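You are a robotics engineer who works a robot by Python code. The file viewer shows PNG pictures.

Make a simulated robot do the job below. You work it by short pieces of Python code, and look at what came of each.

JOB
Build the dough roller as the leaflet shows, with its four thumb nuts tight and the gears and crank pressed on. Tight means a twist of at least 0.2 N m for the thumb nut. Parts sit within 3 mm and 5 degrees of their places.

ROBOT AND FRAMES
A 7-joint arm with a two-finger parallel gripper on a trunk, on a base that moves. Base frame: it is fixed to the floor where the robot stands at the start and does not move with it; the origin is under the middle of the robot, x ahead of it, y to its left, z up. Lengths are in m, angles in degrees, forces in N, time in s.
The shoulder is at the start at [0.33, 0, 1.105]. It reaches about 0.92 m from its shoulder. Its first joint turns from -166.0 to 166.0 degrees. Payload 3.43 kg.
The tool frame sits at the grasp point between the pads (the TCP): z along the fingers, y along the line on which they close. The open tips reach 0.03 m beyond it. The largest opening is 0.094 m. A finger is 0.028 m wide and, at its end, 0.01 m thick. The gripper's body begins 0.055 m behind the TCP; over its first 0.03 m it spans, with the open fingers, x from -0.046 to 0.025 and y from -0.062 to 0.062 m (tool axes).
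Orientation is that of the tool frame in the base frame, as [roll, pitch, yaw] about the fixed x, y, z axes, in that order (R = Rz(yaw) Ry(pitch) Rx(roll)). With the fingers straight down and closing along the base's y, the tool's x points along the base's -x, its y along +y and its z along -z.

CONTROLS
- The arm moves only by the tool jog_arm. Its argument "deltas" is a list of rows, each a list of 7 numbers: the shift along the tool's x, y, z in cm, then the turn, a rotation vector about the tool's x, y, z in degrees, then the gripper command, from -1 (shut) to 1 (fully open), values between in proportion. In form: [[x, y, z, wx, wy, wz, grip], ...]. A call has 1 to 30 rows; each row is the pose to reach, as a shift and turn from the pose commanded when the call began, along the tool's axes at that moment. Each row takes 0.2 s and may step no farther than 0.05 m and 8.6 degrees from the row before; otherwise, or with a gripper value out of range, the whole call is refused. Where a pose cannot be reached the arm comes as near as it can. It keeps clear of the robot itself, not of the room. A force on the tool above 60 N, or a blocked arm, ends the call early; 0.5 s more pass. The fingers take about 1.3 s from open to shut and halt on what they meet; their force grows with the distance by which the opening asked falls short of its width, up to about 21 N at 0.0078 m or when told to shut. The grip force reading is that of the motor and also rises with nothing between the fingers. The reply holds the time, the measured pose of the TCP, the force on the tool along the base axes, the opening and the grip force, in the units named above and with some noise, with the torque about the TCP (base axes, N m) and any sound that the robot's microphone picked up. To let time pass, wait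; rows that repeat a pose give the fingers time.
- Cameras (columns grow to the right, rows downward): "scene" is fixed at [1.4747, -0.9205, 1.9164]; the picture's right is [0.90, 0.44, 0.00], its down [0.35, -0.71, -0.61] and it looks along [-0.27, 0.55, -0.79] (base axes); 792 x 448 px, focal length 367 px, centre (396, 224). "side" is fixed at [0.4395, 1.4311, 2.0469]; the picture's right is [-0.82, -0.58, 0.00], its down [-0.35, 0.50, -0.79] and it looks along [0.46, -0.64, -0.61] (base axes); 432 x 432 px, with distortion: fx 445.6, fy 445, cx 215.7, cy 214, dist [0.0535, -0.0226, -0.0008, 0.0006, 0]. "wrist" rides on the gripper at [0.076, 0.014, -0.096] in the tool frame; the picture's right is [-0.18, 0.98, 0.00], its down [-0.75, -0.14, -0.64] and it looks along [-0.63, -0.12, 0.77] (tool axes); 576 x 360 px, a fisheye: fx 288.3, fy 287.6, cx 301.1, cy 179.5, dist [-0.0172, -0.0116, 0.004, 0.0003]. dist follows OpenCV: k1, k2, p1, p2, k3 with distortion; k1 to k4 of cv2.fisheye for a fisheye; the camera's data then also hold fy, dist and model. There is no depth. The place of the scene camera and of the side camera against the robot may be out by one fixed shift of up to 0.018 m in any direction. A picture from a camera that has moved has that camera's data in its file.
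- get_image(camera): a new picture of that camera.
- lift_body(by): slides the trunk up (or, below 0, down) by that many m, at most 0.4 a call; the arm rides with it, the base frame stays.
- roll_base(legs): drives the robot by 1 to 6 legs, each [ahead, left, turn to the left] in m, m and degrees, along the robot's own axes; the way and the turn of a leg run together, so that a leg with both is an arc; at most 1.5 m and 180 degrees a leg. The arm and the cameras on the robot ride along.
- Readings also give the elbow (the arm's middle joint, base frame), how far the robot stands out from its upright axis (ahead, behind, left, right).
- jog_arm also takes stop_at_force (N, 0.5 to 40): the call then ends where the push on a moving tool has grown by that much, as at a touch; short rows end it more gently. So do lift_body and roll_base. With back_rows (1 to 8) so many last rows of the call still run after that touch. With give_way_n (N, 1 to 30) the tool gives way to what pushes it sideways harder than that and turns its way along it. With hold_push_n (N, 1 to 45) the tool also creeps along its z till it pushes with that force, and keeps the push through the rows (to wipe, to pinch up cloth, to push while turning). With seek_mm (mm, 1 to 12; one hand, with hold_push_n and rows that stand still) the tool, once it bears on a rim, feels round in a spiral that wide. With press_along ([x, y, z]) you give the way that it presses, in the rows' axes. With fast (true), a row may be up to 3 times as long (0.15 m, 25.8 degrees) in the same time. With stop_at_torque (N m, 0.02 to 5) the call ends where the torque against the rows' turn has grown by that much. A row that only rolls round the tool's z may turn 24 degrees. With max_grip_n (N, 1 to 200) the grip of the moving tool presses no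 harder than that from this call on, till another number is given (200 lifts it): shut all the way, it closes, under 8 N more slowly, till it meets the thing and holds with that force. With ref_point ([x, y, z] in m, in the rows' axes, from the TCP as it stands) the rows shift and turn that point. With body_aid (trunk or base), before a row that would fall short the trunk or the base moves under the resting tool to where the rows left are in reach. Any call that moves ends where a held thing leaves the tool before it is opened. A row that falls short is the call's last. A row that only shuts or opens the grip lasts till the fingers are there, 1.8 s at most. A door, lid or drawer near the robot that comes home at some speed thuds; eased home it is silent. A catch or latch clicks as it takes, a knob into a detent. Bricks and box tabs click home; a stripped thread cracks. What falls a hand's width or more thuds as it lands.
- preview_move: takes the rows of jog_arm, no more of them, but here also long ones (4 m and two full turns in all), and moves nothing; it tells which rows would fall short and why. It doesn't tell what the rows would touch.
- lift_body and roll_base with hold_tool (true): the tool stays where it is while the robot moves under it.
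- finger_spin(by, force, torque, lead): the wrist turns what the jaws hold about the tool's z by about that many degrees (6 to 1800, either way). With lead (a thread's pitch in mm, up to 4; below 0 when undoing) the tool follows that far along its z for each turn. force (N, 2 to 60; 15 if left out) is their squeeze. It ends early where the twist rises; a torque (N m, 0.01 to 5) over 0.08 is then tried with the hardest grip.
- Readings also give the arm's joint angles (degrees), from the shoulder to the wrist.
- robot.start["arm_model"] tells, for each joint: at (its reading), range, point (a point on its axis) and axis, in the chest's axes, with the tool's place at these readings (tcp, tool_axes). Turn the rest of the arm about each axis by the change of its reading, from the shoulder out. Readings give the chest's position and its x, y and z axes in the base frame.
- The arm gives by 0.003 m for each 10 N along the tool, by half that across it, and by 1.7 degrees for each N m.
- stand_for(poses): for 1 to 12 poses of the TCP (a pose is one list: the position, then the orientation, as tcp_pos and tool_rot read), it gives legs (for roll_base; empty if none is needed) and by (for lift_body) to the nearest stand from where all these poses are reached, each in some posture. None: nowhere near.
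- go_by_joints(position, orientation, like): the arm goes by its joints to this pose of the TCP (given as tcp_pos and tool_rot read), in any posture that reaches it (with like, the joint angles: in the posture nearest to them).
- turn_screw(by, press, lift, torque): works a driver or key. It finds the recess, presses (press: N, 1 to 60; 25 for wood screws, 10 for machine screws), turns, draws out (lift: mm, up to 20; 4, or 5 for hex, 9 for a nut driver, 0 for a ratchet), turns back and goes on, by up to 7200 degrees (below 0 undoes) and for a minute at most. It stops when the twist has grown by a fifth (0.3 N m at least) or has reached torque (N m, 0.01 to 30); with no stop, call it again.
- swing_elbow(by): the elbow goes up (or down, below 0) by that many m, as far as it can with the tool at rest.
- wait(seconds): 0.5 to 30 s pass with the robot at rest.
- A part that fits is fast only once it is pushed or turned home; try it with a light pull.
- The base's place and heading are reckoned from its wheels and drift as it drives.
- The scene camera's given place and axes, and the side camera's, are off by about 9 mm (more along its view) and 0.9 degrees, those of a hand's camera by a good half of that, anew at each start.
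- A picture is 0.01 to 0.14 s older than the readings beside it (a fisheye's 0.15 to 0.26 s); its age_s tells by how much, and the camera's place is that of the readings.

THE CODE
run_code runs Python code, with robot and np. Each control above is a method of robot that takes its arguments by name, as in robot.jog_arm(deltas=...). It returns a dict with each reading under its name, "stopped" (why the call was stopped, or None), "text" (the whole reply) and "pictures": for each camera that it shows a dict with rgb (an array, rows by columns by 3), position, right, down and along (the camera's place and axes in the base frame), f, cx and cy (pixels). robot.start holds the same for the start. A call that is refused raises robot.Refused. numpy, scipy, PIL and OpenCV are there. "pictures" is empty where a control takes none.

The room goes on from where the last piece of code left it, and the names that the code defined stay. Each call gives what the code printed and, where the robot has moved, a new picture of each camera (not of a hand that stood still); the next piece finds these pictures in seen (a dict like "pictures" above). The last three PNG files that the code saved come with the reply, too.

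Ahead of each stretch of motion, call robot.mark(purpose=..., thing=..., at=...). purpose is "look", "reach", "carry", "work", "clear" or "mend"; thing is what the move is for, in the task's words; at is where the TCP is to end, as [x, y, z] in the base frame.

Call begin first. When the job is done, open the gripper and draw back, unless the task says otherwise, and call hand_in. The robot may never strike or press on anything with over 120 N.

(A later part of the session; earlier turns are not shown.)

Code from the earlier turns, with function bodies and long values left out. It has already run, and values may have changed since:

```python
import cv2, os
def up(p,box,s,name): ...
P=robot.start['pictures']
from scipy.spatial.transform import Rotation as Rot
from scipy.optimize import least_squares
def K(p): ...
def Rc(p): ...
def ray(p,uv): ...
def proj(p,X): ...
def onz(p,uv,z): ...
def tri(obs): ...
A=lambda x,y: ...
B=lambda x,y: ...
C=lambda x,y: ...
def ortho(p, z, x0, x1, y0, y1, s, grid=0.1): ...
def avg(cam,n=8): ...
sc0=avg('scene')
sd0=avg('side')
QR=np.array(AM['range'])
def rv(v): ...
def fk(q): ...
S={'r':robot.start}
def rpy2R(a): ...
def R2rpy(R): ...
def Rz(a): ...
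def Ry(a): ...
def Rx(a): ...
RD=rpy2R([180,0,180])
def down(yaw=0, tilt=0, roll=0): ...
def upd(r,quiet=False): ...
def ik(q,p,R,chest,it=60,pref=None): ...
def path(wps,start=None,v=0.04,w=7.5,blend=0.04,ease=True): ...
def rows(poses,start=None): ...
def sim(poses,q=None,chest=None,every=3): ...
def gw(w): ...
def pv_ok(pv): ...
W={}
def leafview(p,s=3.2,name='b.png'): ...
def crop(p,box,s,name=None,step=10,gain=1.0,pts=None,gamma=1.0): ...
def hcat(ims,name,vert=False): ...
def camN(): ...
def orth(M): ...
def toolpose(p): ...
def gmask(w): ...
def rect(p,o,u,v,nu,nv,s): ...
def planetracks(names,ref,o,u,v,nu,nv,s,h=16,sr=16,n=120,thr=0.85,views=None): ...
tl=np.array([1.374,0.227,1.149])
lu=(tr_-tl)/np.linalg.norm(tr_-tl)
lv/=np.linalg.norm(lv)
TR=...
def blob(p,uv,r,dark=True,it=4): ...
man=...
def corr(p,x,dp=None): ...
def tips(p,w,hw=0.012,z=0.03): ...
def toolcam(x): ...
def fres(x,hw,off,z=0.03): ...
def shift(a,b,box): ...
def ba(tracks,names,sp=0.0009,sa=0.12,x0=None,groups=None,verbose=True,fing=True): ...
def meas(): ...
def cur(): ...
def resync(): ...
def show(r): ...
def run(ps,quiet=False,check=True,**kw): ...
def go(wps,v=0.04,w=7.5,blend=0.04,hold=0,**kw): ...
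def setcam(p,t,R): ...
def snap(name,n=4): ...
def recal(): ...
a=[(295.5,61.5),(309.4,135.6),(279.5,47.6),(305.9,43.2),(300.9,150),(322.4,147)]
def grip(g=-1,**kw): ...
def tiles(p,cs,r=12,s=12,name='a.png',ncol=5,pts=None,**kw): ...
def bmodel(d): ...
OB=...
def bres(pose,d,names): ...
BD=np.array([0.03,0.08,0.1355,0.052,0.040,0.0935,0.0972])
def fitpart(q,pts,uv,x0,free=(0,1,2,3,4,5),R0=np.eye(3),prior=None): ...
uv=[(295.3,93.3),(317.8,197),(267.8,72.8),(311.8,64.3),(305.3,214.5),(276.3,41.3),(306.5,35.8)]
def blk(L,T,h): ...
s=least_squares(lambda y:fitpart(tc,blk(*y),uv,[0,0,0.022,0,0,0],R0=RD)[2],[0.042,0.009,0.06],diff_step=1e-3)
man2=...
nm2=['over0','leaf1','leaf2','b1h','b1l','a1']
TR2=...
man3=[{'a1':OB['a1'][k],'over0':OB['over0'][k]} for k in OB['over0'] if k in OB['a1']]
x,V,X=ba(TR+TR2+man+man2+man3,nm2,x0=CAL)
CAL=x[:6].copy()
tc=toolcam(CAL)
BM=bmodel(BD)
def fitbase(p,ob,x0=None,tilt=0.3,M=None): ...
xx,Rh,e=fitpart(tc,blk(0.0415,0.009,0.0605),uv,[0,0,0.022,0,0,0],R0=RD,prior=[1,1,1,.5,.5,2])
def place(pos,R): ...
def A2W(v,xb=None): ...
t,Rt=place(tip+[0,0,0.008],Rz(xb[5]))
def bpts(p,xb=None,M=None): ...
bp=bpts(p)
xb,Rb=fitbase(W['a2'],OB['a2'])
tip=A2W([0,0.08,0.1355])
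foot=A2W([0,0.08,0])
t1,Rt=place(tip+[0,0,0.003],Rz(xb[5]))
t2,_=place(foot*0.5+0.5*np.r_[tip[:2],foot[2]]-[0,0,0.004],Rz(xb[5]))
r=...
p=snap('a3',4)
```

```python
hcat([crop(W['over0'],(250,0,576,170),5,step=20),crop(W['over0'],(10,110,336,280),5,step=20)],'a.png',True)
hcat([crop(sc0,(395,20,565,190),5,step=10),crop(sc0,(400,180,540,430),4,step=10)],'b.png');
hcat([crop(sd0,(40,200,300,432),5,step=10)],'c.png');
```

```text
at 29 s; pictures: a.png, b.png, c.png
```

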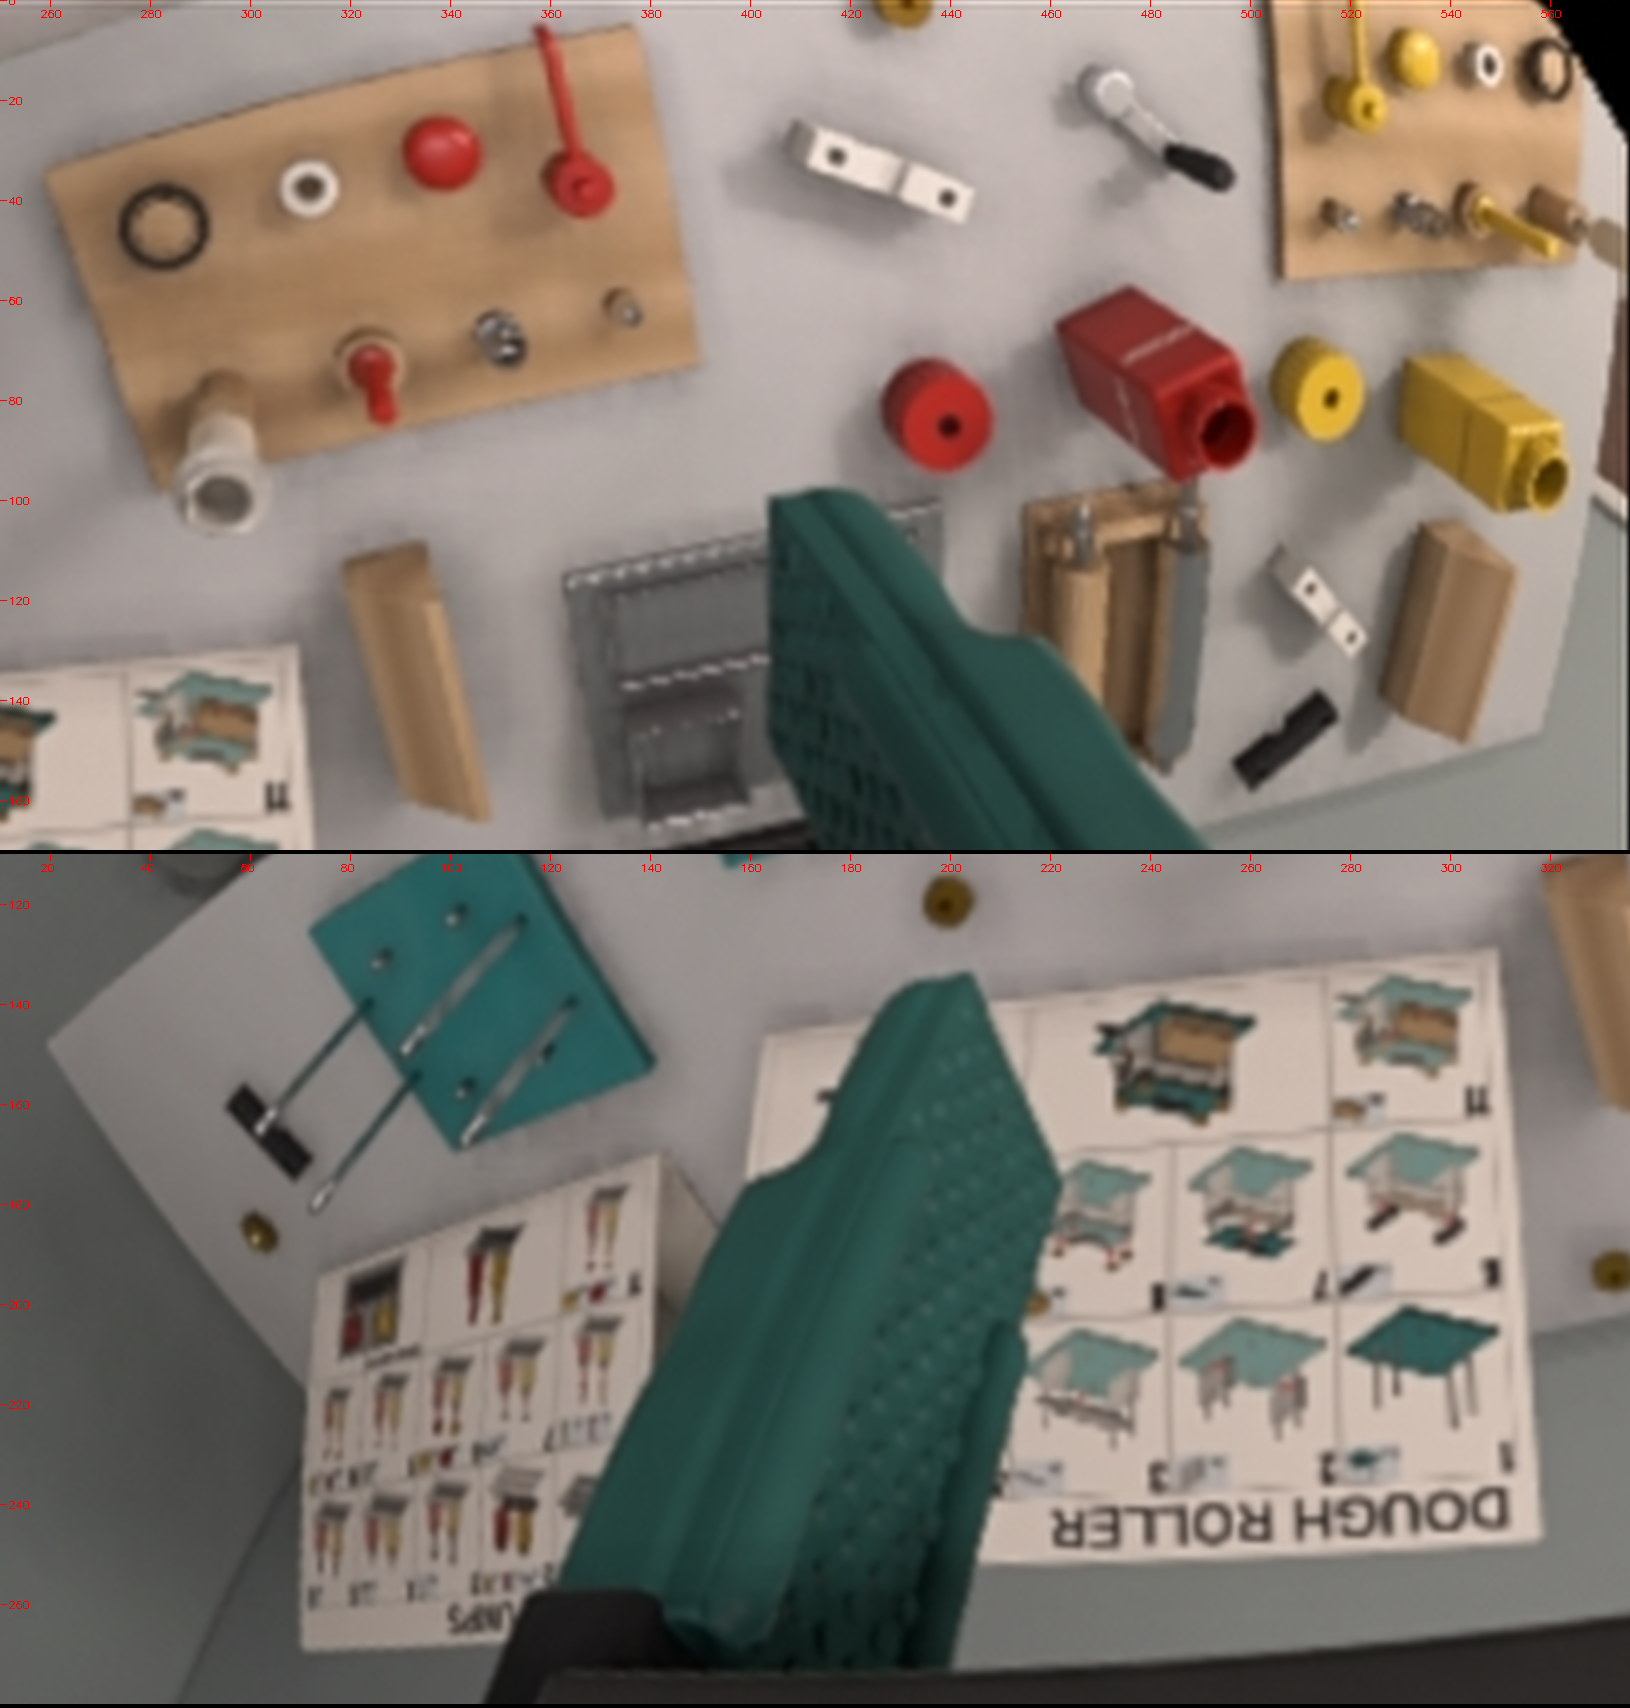

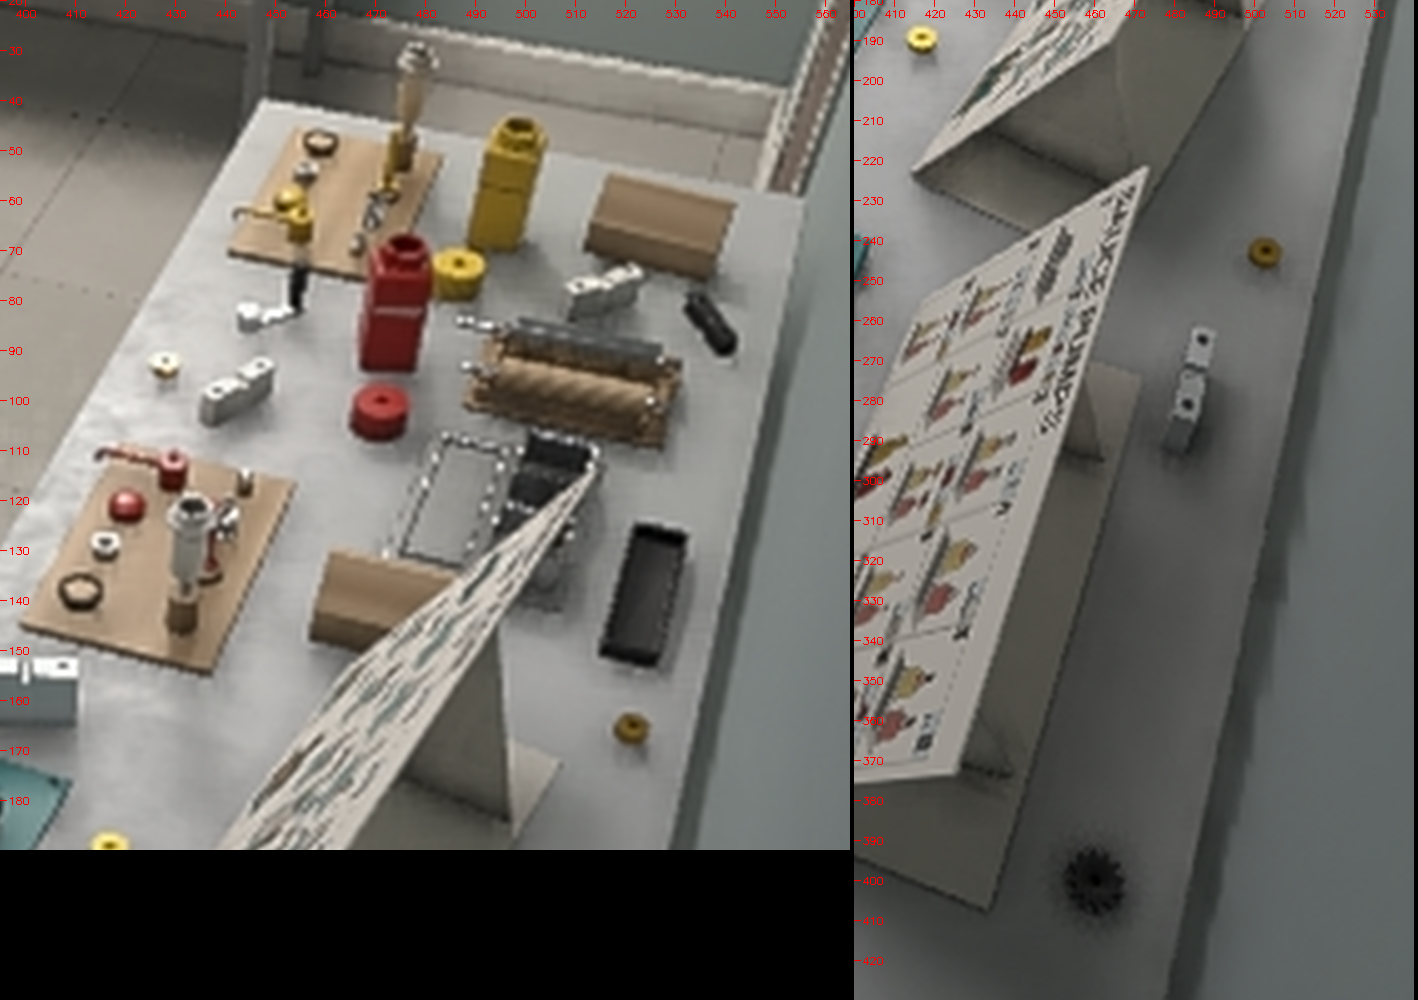

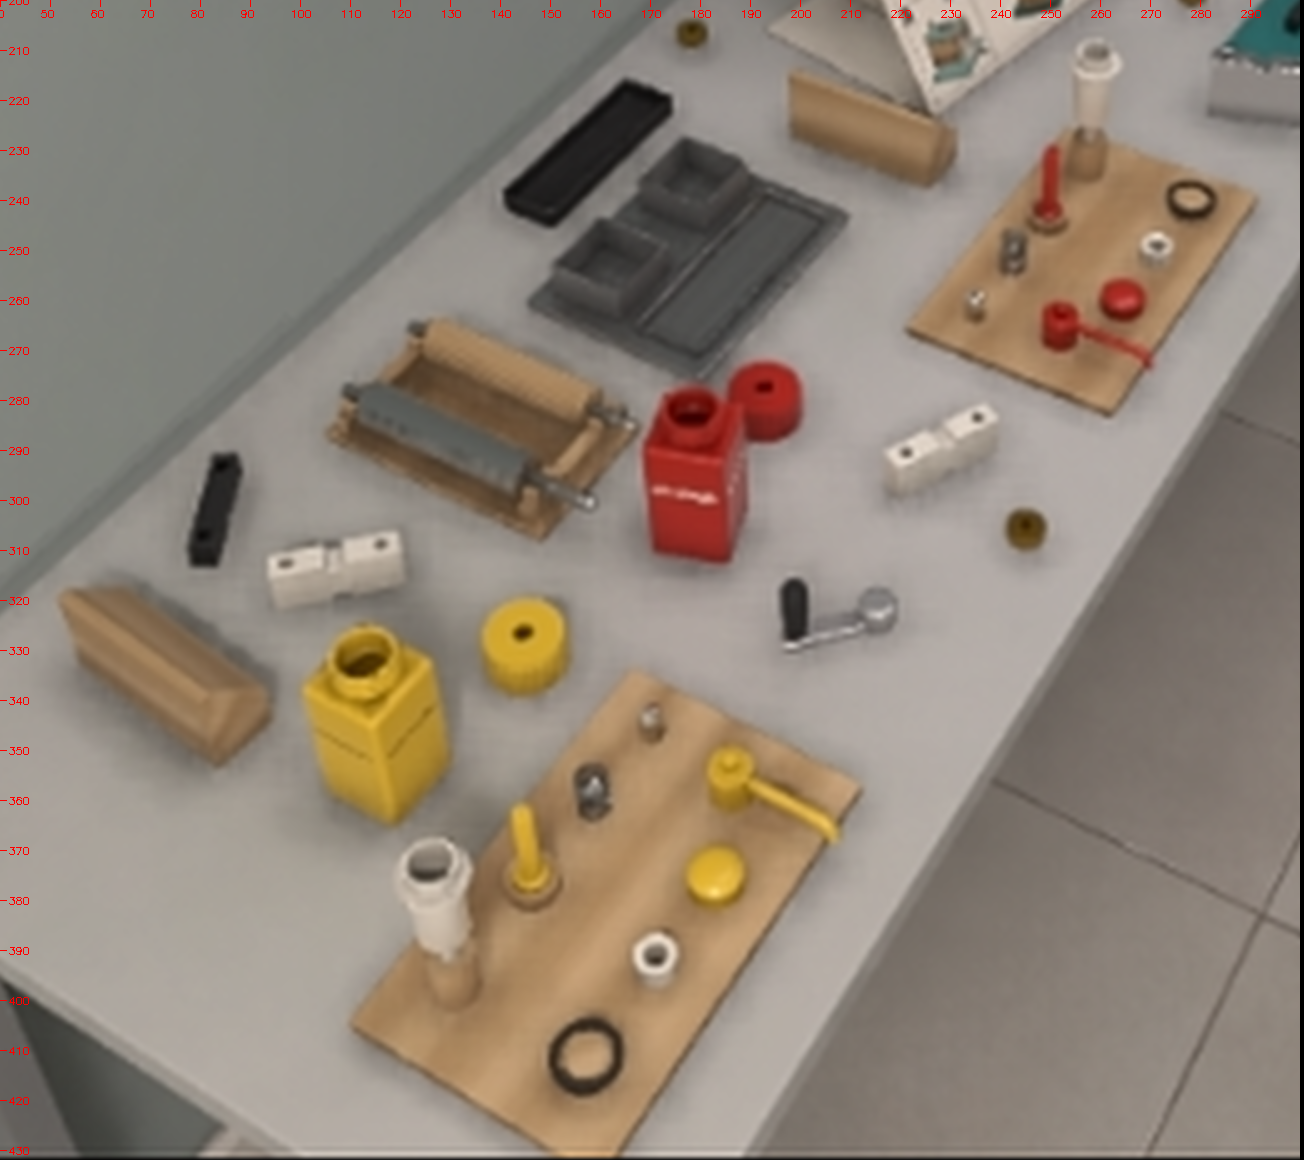

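```python
FP={ # over0, scene, side
'w1a':((417.2,31.1),(439.3,97.8),(235.4,283.4)),'w1b':((439.5,39.5),(447,93.1),(221.2,290.6)),
'w2a':((511.8,117.7),(511,77.3),(116.2,308.8)),'w2b':((520.1,127.4),(520.4,74.3),(97.2,312.6)),
'redcap':((439.7,85.2),(471.2,99.9),(192.9,277.5)),'yelcap':((516.1,79.7),(486.8,72.7),(144.6,326.5)),
'whitebush':((311.7,37.5),(416,128.2),(271.3,248.8)),'whitebush2':((547.5,12.9),(456.2,53.6),(171,390.8)),
'ring':((282.7,45.3),(411,137.7),(278.2,239.6)),'redbottle':((495.2,86),(476.3,68.8),(178.3,281.2)),'yelbottle':((559.4,96.2),(499,45),(113,330.3)),
'nut3':((332.5,194),(521.2,164.7),(178.3,206)),'nut2':((199,120.2),(416.8,189.3),(278.2,197.5)),'nut1':((431.3,0.5),(428,92.3),(245,304.6)),
'boardc1':((259,35),(398.7,144.3),(291.6,239.5)),'boardc2':((390,72.5),(454.2,116),(221.2,265.6)),
'leaf_tl':((318.6,246.7),(514.3,112),(198,156.8)),'leaf_bl':((309.3,128.5),None,(227,222.6)),'leaf_br':((162.7,146.3),(414.5,222.7),(283.5,180)),'leaf_tr':(None,(464.3,190.3),(261,120.5)),
'sauce_tr':((70,269.3),(426,373.2),(295,79.5)),'sauce_tl':(None,(473.3,221.3),(259.7,109.5)),'sauce_br':((73.7,194),(366.3,379),(314.5,131)),'sauce_bl':((142,169.5),None,(283.5,164.7)),
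'tablec':((19.3,148),(237,400),(376.7,131.3)),'tablec2':((557.5,146.3),(555.7,60),None),'gearY':((61.7,185.7),(340.7,383.6),(326.6,129.6)),
'pump':((294,98.5),(432.7,121.7),(259.2,210.3)),'cranktop':((493.3,34.5),(455,73),(198.7,317.5)),'crankhub':((472,17.3),(444.5,82),(215.7,321)),
'steel_long':((487.5,96.5),(487.3,84),(158,300)),'wood_long':((466.3,102),(488,93.4),(166,284.7)),'steel_short':((483,153),None,(110,278)),'wood_short':(None,(525.5,100),(123,265.5)),
}
KN=[(A2W(BM[k]),a,b) for k,a,b in[('cornl',(354,224.3),C(1203,443)),('cornr',(328.8,270),C(1254,370)),('corfl',(404,240),C(1051,404)),('corfr',(382.7,288),None),
 ('footnl',(368.3,233),None),('footfl',(384.6,238),None),('footnr',(348.5,271),None),('footfr',(365.8,277),None),('tipnl',(366,208.2),None),('tipfl',(383.4,214),None),('tipnr',(344,247.2),None),('tipfr',(362.6,253.6),None)]]
def mv(p,y):
    q=dict(p); R=rv(y[3:6])@Rc(p); q['position']=p['position']+y[:3]; q['right'],q['down'],q['along']=R.T; return q
def fxres(y,out=False):
    a,b,o=mv(sc0,y[:6]),mv(sd0,y[6:12]),mv(W['over0'],y[12:]); r=[];D={}
    for X_,u,v in KN:
        r.append(proj(a,X_)-u)
        if v: r.append(proj(b,X_)-v)
    for k,obs in FP.items():
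        ob=[(c,u) for c,u in zip((o,a,b),obs) if u is not None]; X_,_=tri(ob); D[k]=X_
        r+=[proj(c,X_)-u for c,u in ob]
    if out: return a,b,D,np.concatenate(r)
    return np.r_[np.concatenate(r)/0.5,y[:3]/.02,y[3:6]/.02,y[6:9]/.02,y[9:12]/.02,y[12:15]/.001,y[15:]/.002]
s=least_squares(fxres,np.zeros(18),loss='soft_l1',x_scale=.001); FX=s.x
scC,sdC,PT,e=fxres(s.x,True); print(s.x,np.std(e))
for k,v in PT.items(): print(k,v)
ZT=0.868
h=onz(scC,[(487,264.8),(483.4,281)],ZT+0.06); print('block2',h,h.mean(0),np.linalg.norm(h[0]-h[1]),np.degrees(np.arctan2(*(h[0]-h[1])[1::-1])))
print('nut4',onz(scC,(503,242.5),ZT+0.013),'gearB',onz(scC,(460.2,399.8),ZT+0.012))
print('sauce foot',onz(scC,[(471.7,273.5),(433.7,407.5)],ZT+.003),'dough foot',onz(scC,[(507.5,172.8)],ZT+.003))
print('table back edge',onz(scC,[(528.5,180),(505.5,302),(478,430),(540,130)],ZT))
```

```text
[ 0.0035  0.0129 -0.0075 -0.009  -0.0019 -0.0038  0.0085  0.0062 -0.0083  0.005   0.0061 -0.0028  0.0003  0.0001  0.0004  0.     -0.0004  0.0011] 0.3289063667795512
w1a [1.0054 0.5285 0.8968]
w1b [1.0261 0.5831 0.896 ]
w2a [1.2618 0.8446 0.8952]
w2b [1.2987 0.8904 0.8959]
redcap [1.1452 0.5865 0.8914]
yelcap [1.1408 0.8412 0.8907]
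whitebush [0.9947 0.2929 0.8874]
whitebush2 [0.9355 0.9579 0.8863]
ring [1.0003 0.2284 0.8852]
redbottle [1.117  0.6949 0.9822]
yelbottle [1.1505 0.9505 0.9822]
nut3 [1.4617 0.2769 0.8771]
nut2 [ 1.1395 -0.0253  0.8785]
nut1 [0.934  0.5752 0.8789]
boardc1 [0.9656 0.1818 0.8716]
boardc2 [1.1084 0.4635 0.8717]
leaf_tl [1.38   0.234  1.1291]
leaf_bl [1.2288 0.2463 0.8739]
leaf_br [ 1.1927 -0.1706  0.872 ]
leaf_tr [ 1.3436 -0.1844  1.1273]
sauce_tr [ 1.4401 -0.6954  1.1295]
sauce_tl [ 1.4044 -0.2789  1.1273]
sauce_br [ 1.2897 -0.7073  0.8687]
sauce_bl [ 1.254  -0.2864  0.8739]
tablec [ 1.0091 -0.8991  0.8658]
tablec2 [1.4287 1.1734 0.8605]
gearY [ 1.2362 -0.7472  0.8733]
pump [1.0886 0.2359 0.9929]
cranktop [1.0093 0.7296 0.9144]
crankhub [0.9742 0.6871 0.8798]
steel_long [1.1783 0.7358 0.8967]
wood_long [1.1995 0.669  0.8926]
steel_short [1.3785 0.7577 0.8935]
wood_short [1.377  0.6894 0.8975]
block2 [[ 1.4768 -0.2625  0.928 ]
 [ 1.4839 -0.3213  0.928 ]] [ 1.4803 -0.2919  0.928 ] 0.059199541831343724 96.85265884389423
nut4 [ 1.4994 -0.1243  0.881 ] gearB [ 1.5348 -0.6491  0.88  ]
sauce foot [[ 1.4421 -0.2775  0.871 ]
 [ 1.4801 -0.6936  0.871 ]] dough foot [1.4239 0.2159 0.871 ]
table back edge [[ 1.5082  0.2159  0.868 ]
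 [ 1.567  -0.3256  0.868 ]
 [ 1.599  -0.6925  0.868 ]
 [ 1.4817  0.5387  0.868 ]]
at 29 s; pictures: none, as the robot has not moved
```

```python
def fix(p,cam):
    q=dict(scC if cam=='scene' else sdC); q['rgb']=p['rgb']; return q
def fsnap(cam,n=3): return fix(avg(cam,n),cam)
def caps(q,chest):
    t,R,pts,ax=fk(q); t=t+chest; pts=pts+chest
    w=pts[5]; w0=w-ax[5]*0.0645*np.sign(ax[5]@(w-pts[4]))
    side=(w0-w)/np.linalg.norm(w0-w)
    L=[('upper',pts[1],pts[3],0.055),('elbow',pts[3]-ax[3]*0.03,pts[3]+ax[3]*0.03,0.055),('fore',pts[4],w0,0.042),('wrist',w-side*0.01,w0,0.048),
       ('flange',w,t-R[:,2]*0.125,0.043),('body',t+R@[0,-0.035,-0.08],t+R@[0,0.035,-0.08],0.027),('box',t+R@[-0.035,0,-0.075],t+R@[-0.035,0,-0.12],0.02),
       ('cam',t+R@[0.04,0.007,-0.125],t+R@[0.085,0.016,-0.105],0.022)]
    return L
def drawcaps(p,box,s,L):
    im=crop(p,box,s,step=0)
    for nm,a,b,r in L:
        for X_ in(a,b):
            uv=proj(p,X_); rr=p['f']*r/((X_-p['position'])@p['along'])
            cv2.circle(im,(int((uv[0]-box[0])*s),int((uv[1]-box[1])*s)),int(rr*s),(255,0,255),1,cv2.LINE_AA)
    return im
s1=fsnap('scene');s2=fsnap('side'); L=caps(S['r']['joint angles'],np.array(S['r']['chest position']))
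hcat([drawcaps(s1,(250,0,440,260),4,L),drawcaps(s2,(260,30,432,200),5,L)],'a.png');
```

```text
at 29 s; pictures: a.png
```

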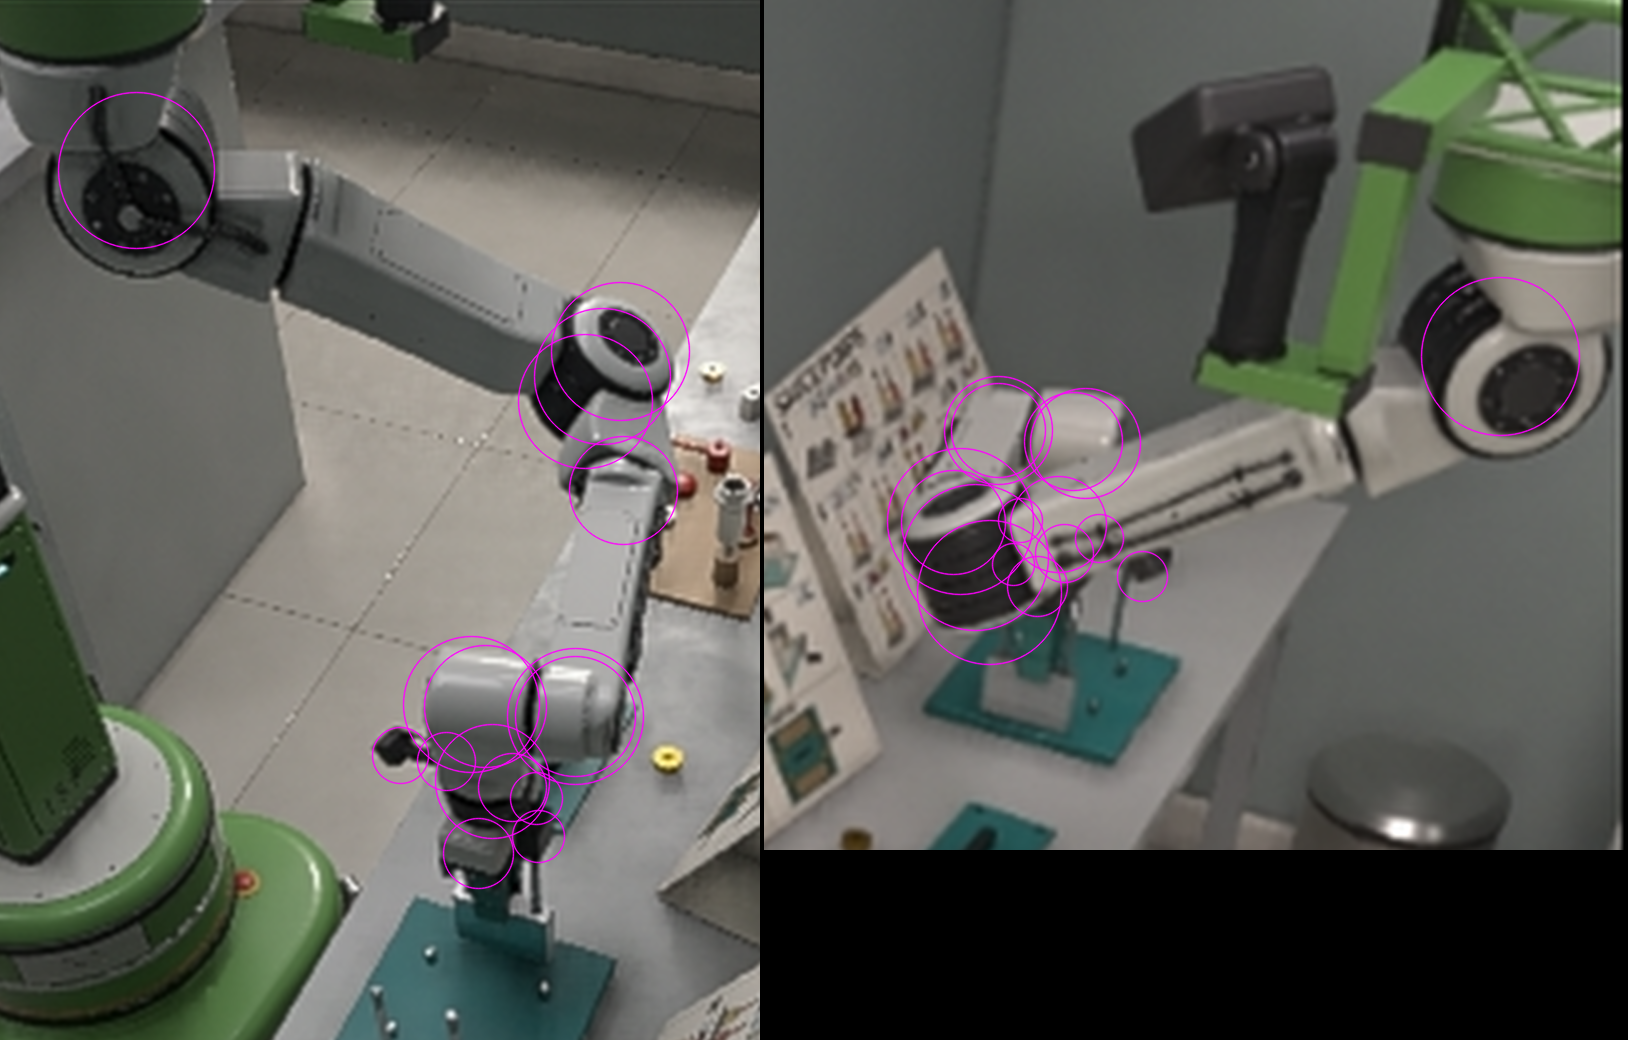

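```python
from scipy.spatial import cKDTree
def quad(a,b,c,d,s=0.008):
    a,b,c,d=map(np.array,(a,b,c,d)); n=int(max(np.linalg.norm(b-a),np.linalg.norm(c-d))/s)+2; m=int(max(np.linalg.norm(d-a),np.linalg.norm(c-b))/s)+2
    U,V=np.meshgrid(np.linspace(0,1,n),np.linspace(0,1,m)); U=U.ravel()[:,None];V=V.ravel()[:,None]
    return (a*(1-U)+b*U)*(1-V)+(d*(1-U)+c*U)*V
def cyl(c,r,z0,z1,s=0.008):
    return np.array([[c[0]+rr*np.cos(a),c[1]+rr*np.sin(a),z] for z in np.linspace(z0,z1,int((z1-z0)/s)+2) for rr in((r,) if z<z1 else (r,r/2,0)) for a in np.linspace(0,6.283,max(4,int(6.3*rr/s)+1))])
def leafobs(tl,tr,br,bl):
    o=[quad(tl,tr,br,bl)]; u=(tr-tl)/np.linalg.norm(tr-tl); n=np.array([-u[1],u[0],0])
    for f in(0.15,0.85):
        b=bl+(br-bl)*f; t=tl+(tr-tl)*f; t=b+(t-b)*0.85; o.append(quad(b,t,t,b+n*0.18))
    return np.vstack(o)
OBS={'dough':leafobs(*[PT['leaf_'+k] for k in('tl','tr','br','bl')]),'sauce':leafobs(*[PT['sauce_'+k] for k in('tl','tr','br','bl')]),
 'wall':quad([1.612,-0.8,0.87],[1.428,1.17,0.87],[1.428,1.17,1.6],[1.612,-0.8,1.6],0.012),
 'red':cyl(PT['redbottle'],0.036,0.87,0.985),'yel':cyl(PT['yelbottle'],0.036,0.87,0.985),'pump':cyl(PT['pump'],0.02,0.87,0.995),'pump2':cyl([1.03,1.02],0.02,0.87,0.995),
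 'table':quad([1.009,-0.9,0.866],[0.82,1.12,0.866],[1.428,1.17,0.866],[1.62,-0.84,0.866],0.012),
 'rods':np.vstack([cyl(A2W(BM['tip'+k]),0.004,0.88,1.017) for k in('nl','nr','fl','fr')])}
KD={k:cKDTree(v) for k,v in OBS.items()}
def clear(q,chest,skip=()):
    out=[]
    for nm,a,b,r in caps(q,chest):
        X_=a+(b-a)*np.linspace(0,1,14)[:,None]
        for k,T in KD.items():
            if k not in skip: out.append((round(float(T.query(X_)[0].min()-r),3),nm,k))
    return sorted(out)[:3]
def swivel(q,p,R,chest,q3):
    q=np.array(q,float)
    def f(y):
        qq=np.r_[y[:2],q3,y[2:]]; t,Rt,_,_=fk(qq); return np.r_[p-chest-t,0.3*Rot.from_matrix(R@Rt.T).as_rotvec()]
    k=[0,1,3,4,5,6]
    s=least_squares(f,np.clip(q[k],QR[k,0]+.1,QR[k,1]-.1),bounds=(QR[k,0],QR[k,1]),x_scale=50)
    return np.r_[s.x[:2],q3,s.x[2:]],np.linalg.norm(s.fun)
pg=np.array([1.4803,-0.2919,0.948]);Rg=down(-83.1)
for bx,by in[(0.55,-0.2),(0.55,-0.35),(0.6,-0.11),(0.6,-0.25),(0.6,-0.4),(0.66,-0.3),(0.66,-0.42)]:
    ch=np.array([bx+0.33,by,1.393])
    for q3 in(100,120,140):
        q,e=swivel([-40,70,q3,60,-50,-70,20],pg,Rg,ch,q3); print((bx,by),q.round(),'%.3f'%e,fk(q)[2][3].round(2)+ch.round(2),clear(q,ch))
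```

```text
(0.55, -0.2) [-19.  71. 100.  45. -84. -70.  55.] 0.000 [ 1.22 -0.12  1.27] [(0.0, 'wrist', 'wall'), (0.006, 'fore', 'wall'), (0.022, 'body', 'wall')]
(0.55, -0.2) [ -16.   79.  120.   45. -104.  -61.   55.] 0.000 [ 1.23 -0.13  1.3 ] [(0.001, 'wrist', 'wall'), (0.007, 'fore', 'wall'), (0.022, 'body', 'wall')]
(0.55, -0.2) [ -12.   86.  140.   47. -126.  -52.   59.] 0.000 [ 1.24 -0.15  1.33] [(0.004, 'wrist', 'wall'), (0.01, 'fore', 'wall'), (0.022, 'body', 'wall')]
(0.55, -0.35) [-34.  71. 100.  46. -83. -70.  68.] 0.000 [ 1.19 -0.18  1.27] [(0.014, 'wrist', 'wall'), (0.02, 'fore', 'wall'), (0.022, 'body', 'wall')]
(0.55, -0.35) [ -31.   79.  120.   47. -103.  -61.   68.] 0.000 [ 1.21 -0.19  1.3 ] [(0.014, 'wrist', 'wall'), (0.02, 'fore', 'wall'), (0.022, 'body', 'wall')]
(0.55, -0.35) [ -27.   86.  140.   48. -125.  -52.   72.] 0.000 [ 1.22 -0.21  1.34] [(0.018, 'wrist', 'wall'), (0.022, 'body', 'wall'), (0.024, 'fore', 'wall')]
(0.6, -0.11) [-15.  71. 100.  55. -79. -71.  39.] 0.000 [ 1.28 -0.06  1.26] [(-0.012, 'wrist', 'wall'), (-0.006, 'fore', 'wall'), (0.022, 'body', 'wall')]
(0.6, -0.11) [ -11.   80.  120.   55. -100.  -60.   39.] 0.000 [ 1.29 -0.07  1.31] [(-0.013, 'wrist', 'wall'), (-0.007, 'fore', 'wall'), (0.022, 'body', 'wall')]
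(0.6, -0.11) [  -5.   88.  140.   57. -122.  -49.   43.] 0.000 [ 1.3  -0.1   1.35] [(-0.01, 'wrist', 'wall'), (-0.004, 'fore', 'wall'), (0.022, 'body', 'wall')]
(0.6, -0.25) [-33.  70. 100.  64. -76. -73.  48.] 0.000 [ 1.24 -0.09  1.26] [(-0.005, 'wrist', 'wall'), (0.001, 'fore', 'wall'), (0.022, 'body', 'wall')]
(0.6, -0.25) [-29.  81. 120.  63. -96. -59.  48.] 0.000 [ 1.26 -0.1   1.31] [(-0.006, 'wrist', 'wall'), (-0.0, 'fore', 'wall'), (0.022, 'body', 'wall')]
(0.6, -0.25) [ -22.   90.  140.   65. -117.  -46.   52.] 0.000 [ 1.28 -0.13  1.36] [(-0.002, 'wrist', 'wall'), (0.004, 'fore', 'wall'), (0.022, 'body', 'wall')]
(0.6, -0.4) [-47.  70. 100.  61. -77. -72.  65.] 0.000 [ 1.19 -0.17  1.26] [(0.011, 'wrist', 'wall'), (0.017, 'fore', 'wall'), (0.022, 'body', 'wall')]
(0.6, -0.4) [-43.  81. 120.  61. -97. -59.  65.] 0.000 [ 1.22 -0.18  1.31] [(0.01, 'wrist', 'wall'), (0.016, 'fore', 'wall'), (0.022, 'body', 'wall')]
(0.6, -0.4) [ -37.   90.  140.   62. -119.  -47.   69.] 0.000 [ 1.24 -0.2   1.36] [(0.014, 'wrist', 'wall'), (0.02, 'fore', 'wall'), (0.022, 'body', 'wall')]
(0.66, -0.3) [-47.  67. 100.  80. -68. -77.  46.] 0.000 [ 1.25 -0.08  1.24] [(-0.007, 'wrist', 'wall'), (-0.001, 'fore', 'wall'), (0.022, 'body', 'wall')]
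(0.66, -0.3) [-41.  82. 120.  79. -87. -59.  42.] 0.000 [ 1.29 -0.09  1.32] [(-0.011, 'wrist', 'wall'), (-0.005, 'fore', 'wall'), (0.022, 'body', 'wall')]
(0.66, -0.3) [ -32.   94.  140.   80. -107.  -42.   44.] 0.000 [ 1.32 -0.13  1.39] [(-0.009, 'wrist', 'wall'), (-0.003, 'fore', 'wall'), (0.022, 'body', 'wall')]
(0.66, -0.42) [-59.  68. 100.  76. -70. -76.  61.] 0.000 [ 1.2  -0.15  1.24] [(0.007, 'wrist', 'wall'), (0.013, 'fore', 'wall'), (0.022, 'body', 'wall')]
(0.66, -0.42) [-53.  82. 120.  75. -89. -59.  58.] 0.000 [ 1.24 -0.15  1.32] [(0.004, 'wrist', 'wall'), (0.01, 'fore', 'wall'), (0.022, 'body', 'wall')]
(0.66, -0.42) [ -44.   93.  140.   76. -110.  -43.   61.] 0.000 [ 1.27 -0.18  1.38] [(0.007, 'wrist', 'wall'), (0.013, 'fore', 'wall'), (0.022, 'body', 'wall')]
at 29 s; pictures: none, as the robot has not moved
```

```python
p0=dict(P['wrist']); setcam(p0,*toolpose(P['wrist']))
line=lambda off,z:np.array([[1.567+off-0.0965*(y+0.3256),y,z] for y in np.linspace(-1.3,2.0,34)])
hcat([crop(p0,(180,150,460,250),5,step=20,pts=proj(p0,np.vstack([line(0,0)]))),
  hcat([crop(scC,(500,0,600,100),5,step=20,pts=proj(scC,line(0,0))),crop(sdC,(280,0,350,100),5,step=20),crop(sdC,(0,280,100,380),5,step=20)],None)],'a.png',True);
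```

```text
at 29 s; pictures: a.png
```

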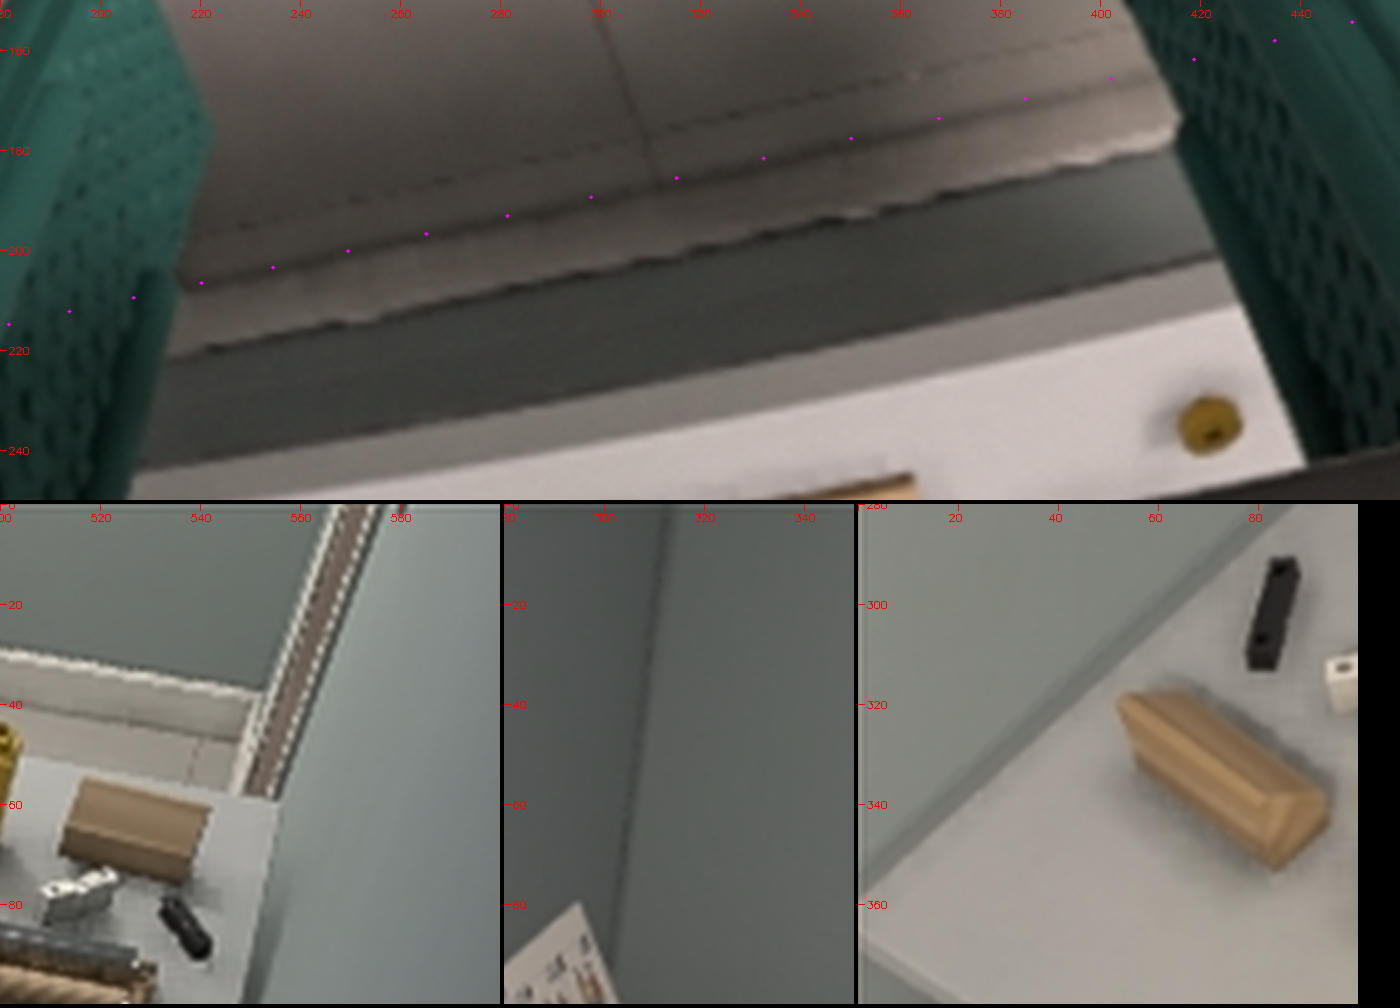

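```python
ZT=0.866
def drive(x,y,h=None,**kw):
    bx,by,bh=S['r']['robot x, y, heading']; d=Rz(-bh)@np.array([x-bx,y-by,0])
    r=upd(robot.roll_base(legs=[[float(d[0]),float(d[1]),0.0 if h is None else float(h-bh)]],**kw)); resync(); return r
def simc(ps,q=None,chest=None,skip=(),every=4,shift=None):
    q=np.array(S['r']['joint angles']) if q is None else q
    chest=np.array(S['r']['chest position']) if chest is None else chest
    worst=(9,)
    for i,(p,R,g) in enumerate(ps):
        q,e,ea,pts=ik(q,p,R,chest,it=4)
        c=clear(q,chest,skip); worst=min(worst,c[0])
        if i%every==0 or i==len(ps)-1 or e>0.003: print(i,p.round(3),np.round(q),'e%.3f'%e,pts[3].round(2),c[0])
    print('worst',worst); return q
robot.mark(purpose='clear',thing='first side block',at=[1.1,-0.284,1.07])
grip(gw(0.04),quiet=True)
t,R=cur()
robot.mark(purpose='reach',thing='second side block',at=[1.48,-0.292,0.945])
go([(t+[0,0,0.12],None,None),([1.26,-0.07,1.21],down(-60),None)],blend=0.035)
drive(0.55,-0.37)
ps=path([([1.482,-0.275,1.2],down(-83.1),None),([1.482,-0.285,1.02],None,None)],v=0.035,blend=0.03)
q=simc(ps,every=2); print(robot.preview_move(deltas=rows(ps))['text'])
```

```text
t=32.6 tcp [ 1.2447 -0.0938  1.1963] rot [-179.7, 0.0, 126.6] F [0.2, -0.2, -0.2] T [0.01, 0.02, -0.02] w 0.0402 gf 0.0 | stop: stopped in row 13: the arm was blocked (arm near the robot's body); the commanded pose is now the measured one
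   q [-49.9, 83.8, 81.7, 91.2, -84.1, -98.5, 12.8] elbow [1.0147, 0.1409, 1.3579] base [0.4171, -0.1115, -0.2] chest z 1.3926
   >> stops so far: 1
   >> stopped in row 13: the arm was blocked (arm near the robot's body); the commanded pose is now the measured one
   meas-cmd mm [-15.2 -23.7 -12.9] deg [-0.14  0.26  6.57]
   (resynced)
t=35.0 tcp [ 1.3767 -0.347   1.198 ] rot [-179.8, -0.1, 126.6] F [0.6, 0.2, -0.4] T [0.04, -0.03, 0.0] w 0.0402 gf 0.1 | stop: None
   q [-49.9, 83.8, 81.7, 91.2, -84.2, -98.5, 12.7] elbow [1.1461, -0.1173, 1.3591] base [0.5474, -0.3709, -0.2] chest z 1.3925
   >> stops so far: 1
0 [ 1.39  -0.338  1.198] [-49.  85.  83.  88. -85. -97.  19.] e0.000 [ 1.15 -0.12  1.37] (0.085, 'wrist', 'wall')
2 [ 1.441 -0.303  1.199] [-47.  87.  84.  74. -86. -95.  44.] e0.000 [ 1.16 -0.13  1.38] (0.042, 'wrist', 'wall')
4 [ 1.48  -0.277  1.185] [-43.  87.  86.  62. -86. -93.  64.] e0.000 [ 1.18 -0.15  1.38] (0.009, 'wrist', 'wall')
6 [ 1.482 -0.279  1.122] [-42.  83.  89.  60. -83. -88.  65.] e0.000 [ 1.18 -0.15  1.35] (0.008, 'wrist', 'wall')
8 [ 1.482 -0.283  1.056] [-41.  77.  91.  57. -80. -82.  67.] e0.000 [ 1.18 -0.16  1.31] (0.009, 'wrist', 'wall')
10 [ 1.482 -0.285  1.02 ] [-40.  74.  91.  54. -78. -80.  68.] e0.000 [ 1.18 -0.17  1.29] (0.011, 'wrist', 'wall')
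worst (0.007, 'wrist', 'wall')
every row is in reach
at 35 s; pictures: scene, wrist, side
```

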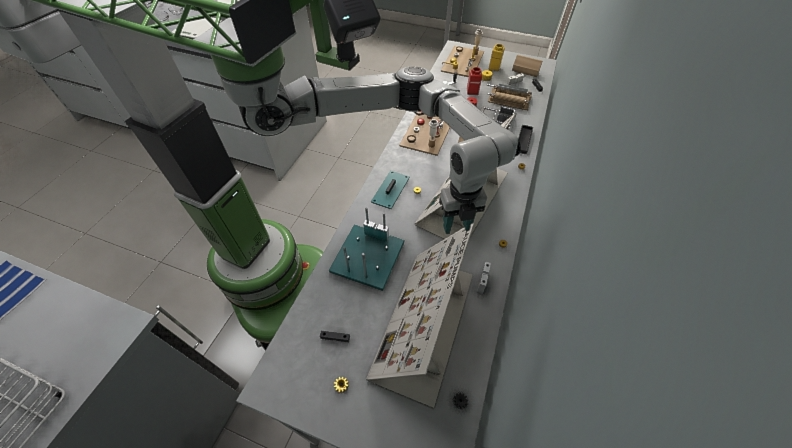

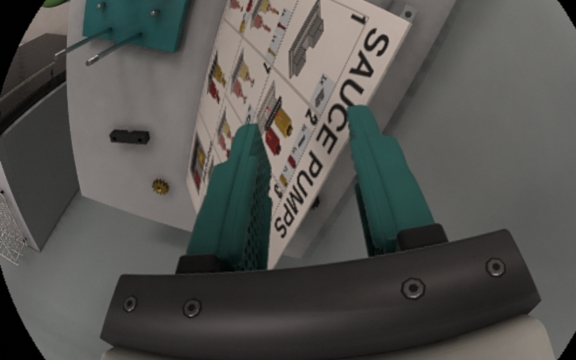

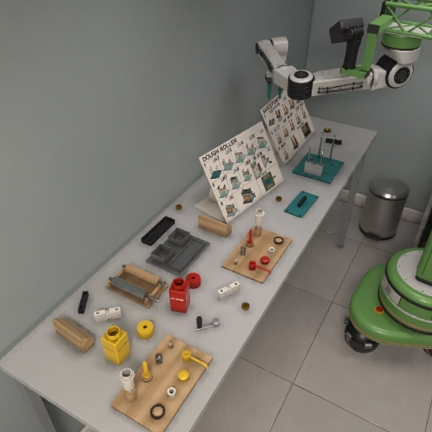

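```python
s1=fsnap('scene');s2=fsnap('side')
hcat([crop(s1,(230,0,400,140),5),crop(s2,(300,0,432,110),6)],'a.png');
```

```text
at 35 s; pictures: a.png
```

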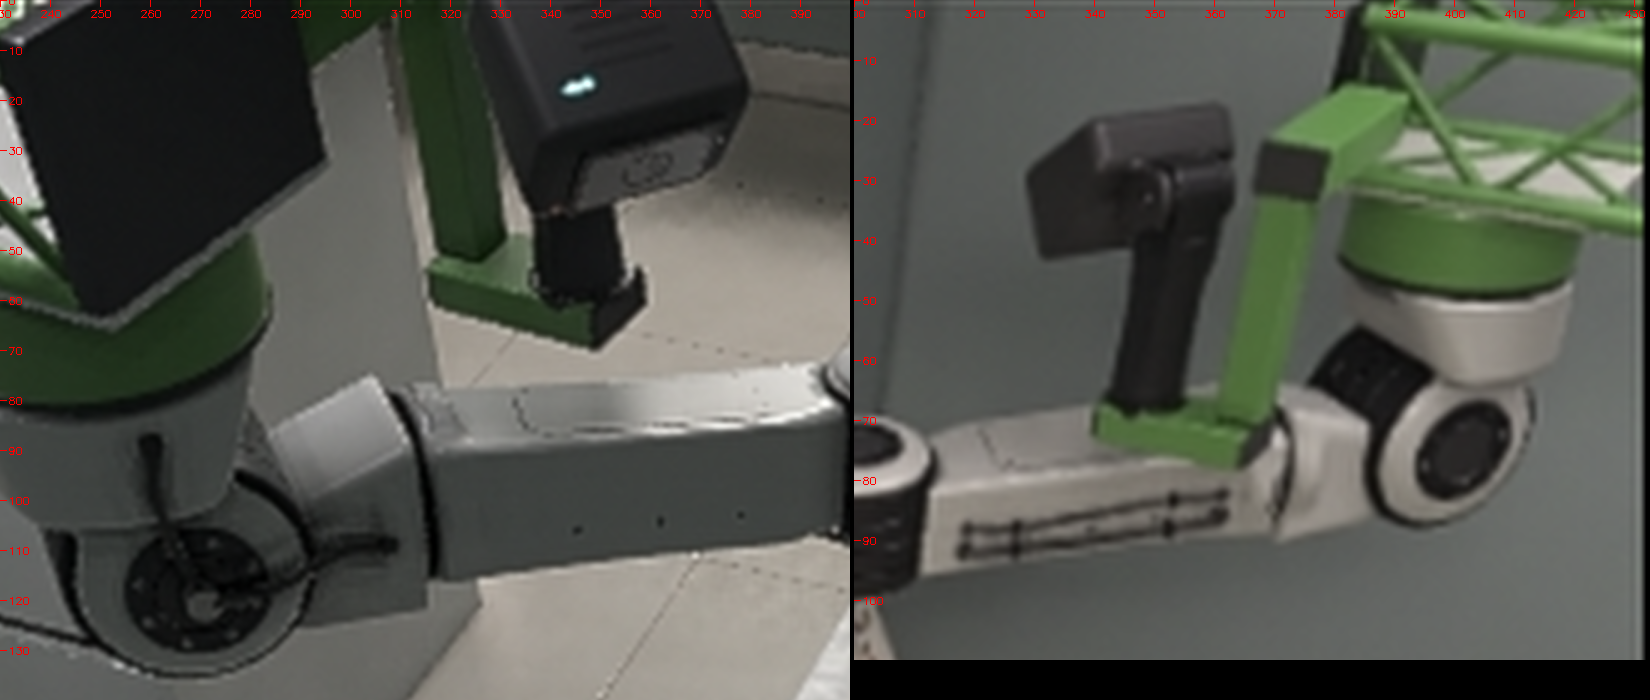

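```python
ch=np.array(S['r']['chest position'])
for u,v in[((359.5,60),(339.7,73.5)),((358,53),(340.2,69)),((365,36),(330,43)),((323,50),(365,68))]:
    X_,e=tri([(s1,u),(s2,v)]); print(X_-ch,e)
print(onz(s1,[(349.3,69.7),(316.3,60.5),(359.5,60)],ch[2]+0.065)-ch,onz(s2,[(363.7,78),(339.7,73.5)],ch[2]+0.065)-ch)
```

```text
[0.1315 0.2192 0.0296] [array([-0.3, -0.1]), array([-0.2, -0. ])]
[0.1307 0.2195 0.0468] [array([0.4, 0.1]), array([ 0.3, -0.1])]
[0.1919 0.1752 0.1184] [array([5.1, 1.1]), array([ 3.2, -0.5])]
[0.054  0.1819 0.0548] [array([0.3, 0.1]), array([ 0.2, -0.1])]
[[0.1656 0.1182 0.065 ]
 [0.0767 0.1192 0.065 ]
 [0.1662 0.1643 0.065 ]] [[0.0155 0.303  0.065 ]
 [0.0986 0.3099 0.065 ]]
at 35 s; pictures: none, as the robot has not moved
```

```python
BRK=np.vstack([quad([0.04,0.175,0.03],[0.131,0.175,0.03],[0.131,0.22,0.03],[0.04,0.22,0.03]),cyl([0.115,0.2],0.025,0.03,0.14),cyl([0.16,0.2],0.05,0.12,0.2)]);KB=cKDTree(BRK)
def clear(q,chest,skip=()):
    out=[]
    for nm,a,b,r in caps(q,chest):
        X_=a+(b-a)*np.linspace(0,1,14)[:,None]
        for k,T in KD.items():
            if k not in skip: out.append((round(float(T.query(X_-S.get('drift',0))[0].min()-r),3),nm,k))
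        out.append((round(float(KB.query(X_-chest)[0].min()-(0.055 if nm=='upper' else r+0.02)),3),nm,'bracket'))
    return sorted(out)[:3]
print(clear(S['r']['joint angles'],ch))
_go=go
def go(wps,**kw):
    r=_go(wps,**kw)
    if r['stopped'] and not any(k in kw for k in('stop_at_force','stop_at_torque','hold_push_n')): raise RuntimeError('stopped: '+r['stopped'])
    return r
p=snap('c0')
bp=bpts(p)
hcat([crop(p,(40,0,200,90),5,pts=list(bp.values())),crop(p,(370,0,440,90),5,pts=proj(p,h))],'a.png');
ps=path([([1.44,-0.30,1.178],down(-72),None),([1.479,-0.28,1.14],down(-83.1),None),([1.479,-0.285,1.01],None,None)],v=0.035,blend=0.03)
q=simc(ps,every=1)
```

```text
[(0.007, 'upper', 'bracket'), (0.067, 'elbow', 'bracket'), (0.098, 'wrist', 'wall')]
0 [ 1.389 -0.338  1.194] [-49.  85.  83.  88. -85. -97.  19.] e0.000 [ 1.15 -0.12  1.36] (0.005, 'upper', 'bracket')
1 [ 1.412 -0.321  1.187] [-49.  85.  84.  82. -85. -95.  31.] e0.000 [ 1.15 -0.12  1.37] (0.006, 'upper', 'bracket')
2 [ 1.435 -0.304  1.177] [-47.  85.  85.  76. -84. -93.  42.] e0.000 [ 1.16 -0.13  1.37] (0.009, 'upper', 'bracket')
3 [ 1.457 -0.291  1.161] [-45.  85.  86.  69. -84. -91.  54.] e0.000 [ 1.17 -0.14  1.36] (0.016, 'upper', 'bracket')
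4 [ 1.474 -0.283  1.137] [-43.  83.  88.  63. -83. -89.  62.] e0.000 [ 1.17 -0.15  1.35] (0.014, 'wrist', 'wall')
5 [ 1.479 -0.281  1.108] [-42.  81.  89.  61. -82. -87.  65.] e0.000 [ 1.18 -0.15  1.34] (0.01, 'wrist', 'wall')
6 [ 1.479 -0.282  1.077] [-42.  79.  90.  59. -80. -84.  65.] e0.000 [ 1.18 -0.16  1.32] (0.011, 'wrist', 'wall')
7 [ 1.479 -0.284  1.045] [-41.  76.  91.  57. -79. -82.  66.] e0.000 [ 1.18 -0.16  1.3 ] (0.012, 'body', 'sauce')
8 [ 1.479 -0.285  1.021] [-40.  74.  91.  55. -78. -80.  67.] e0.000 [ 1.18 -0.17  1.29] (0.013, 'wrist', 'wall')
9 [ 1.479 -0.285  1.01 ] [-40.  73.  92.  54. -77. -79.  68.] e0.000 [ 1.18 -0.17  1.29] (0.014, 'wrist', 'wall')
worst (0.005, 'upper', 'bracket')
at 35 s; pictures: a.png
```

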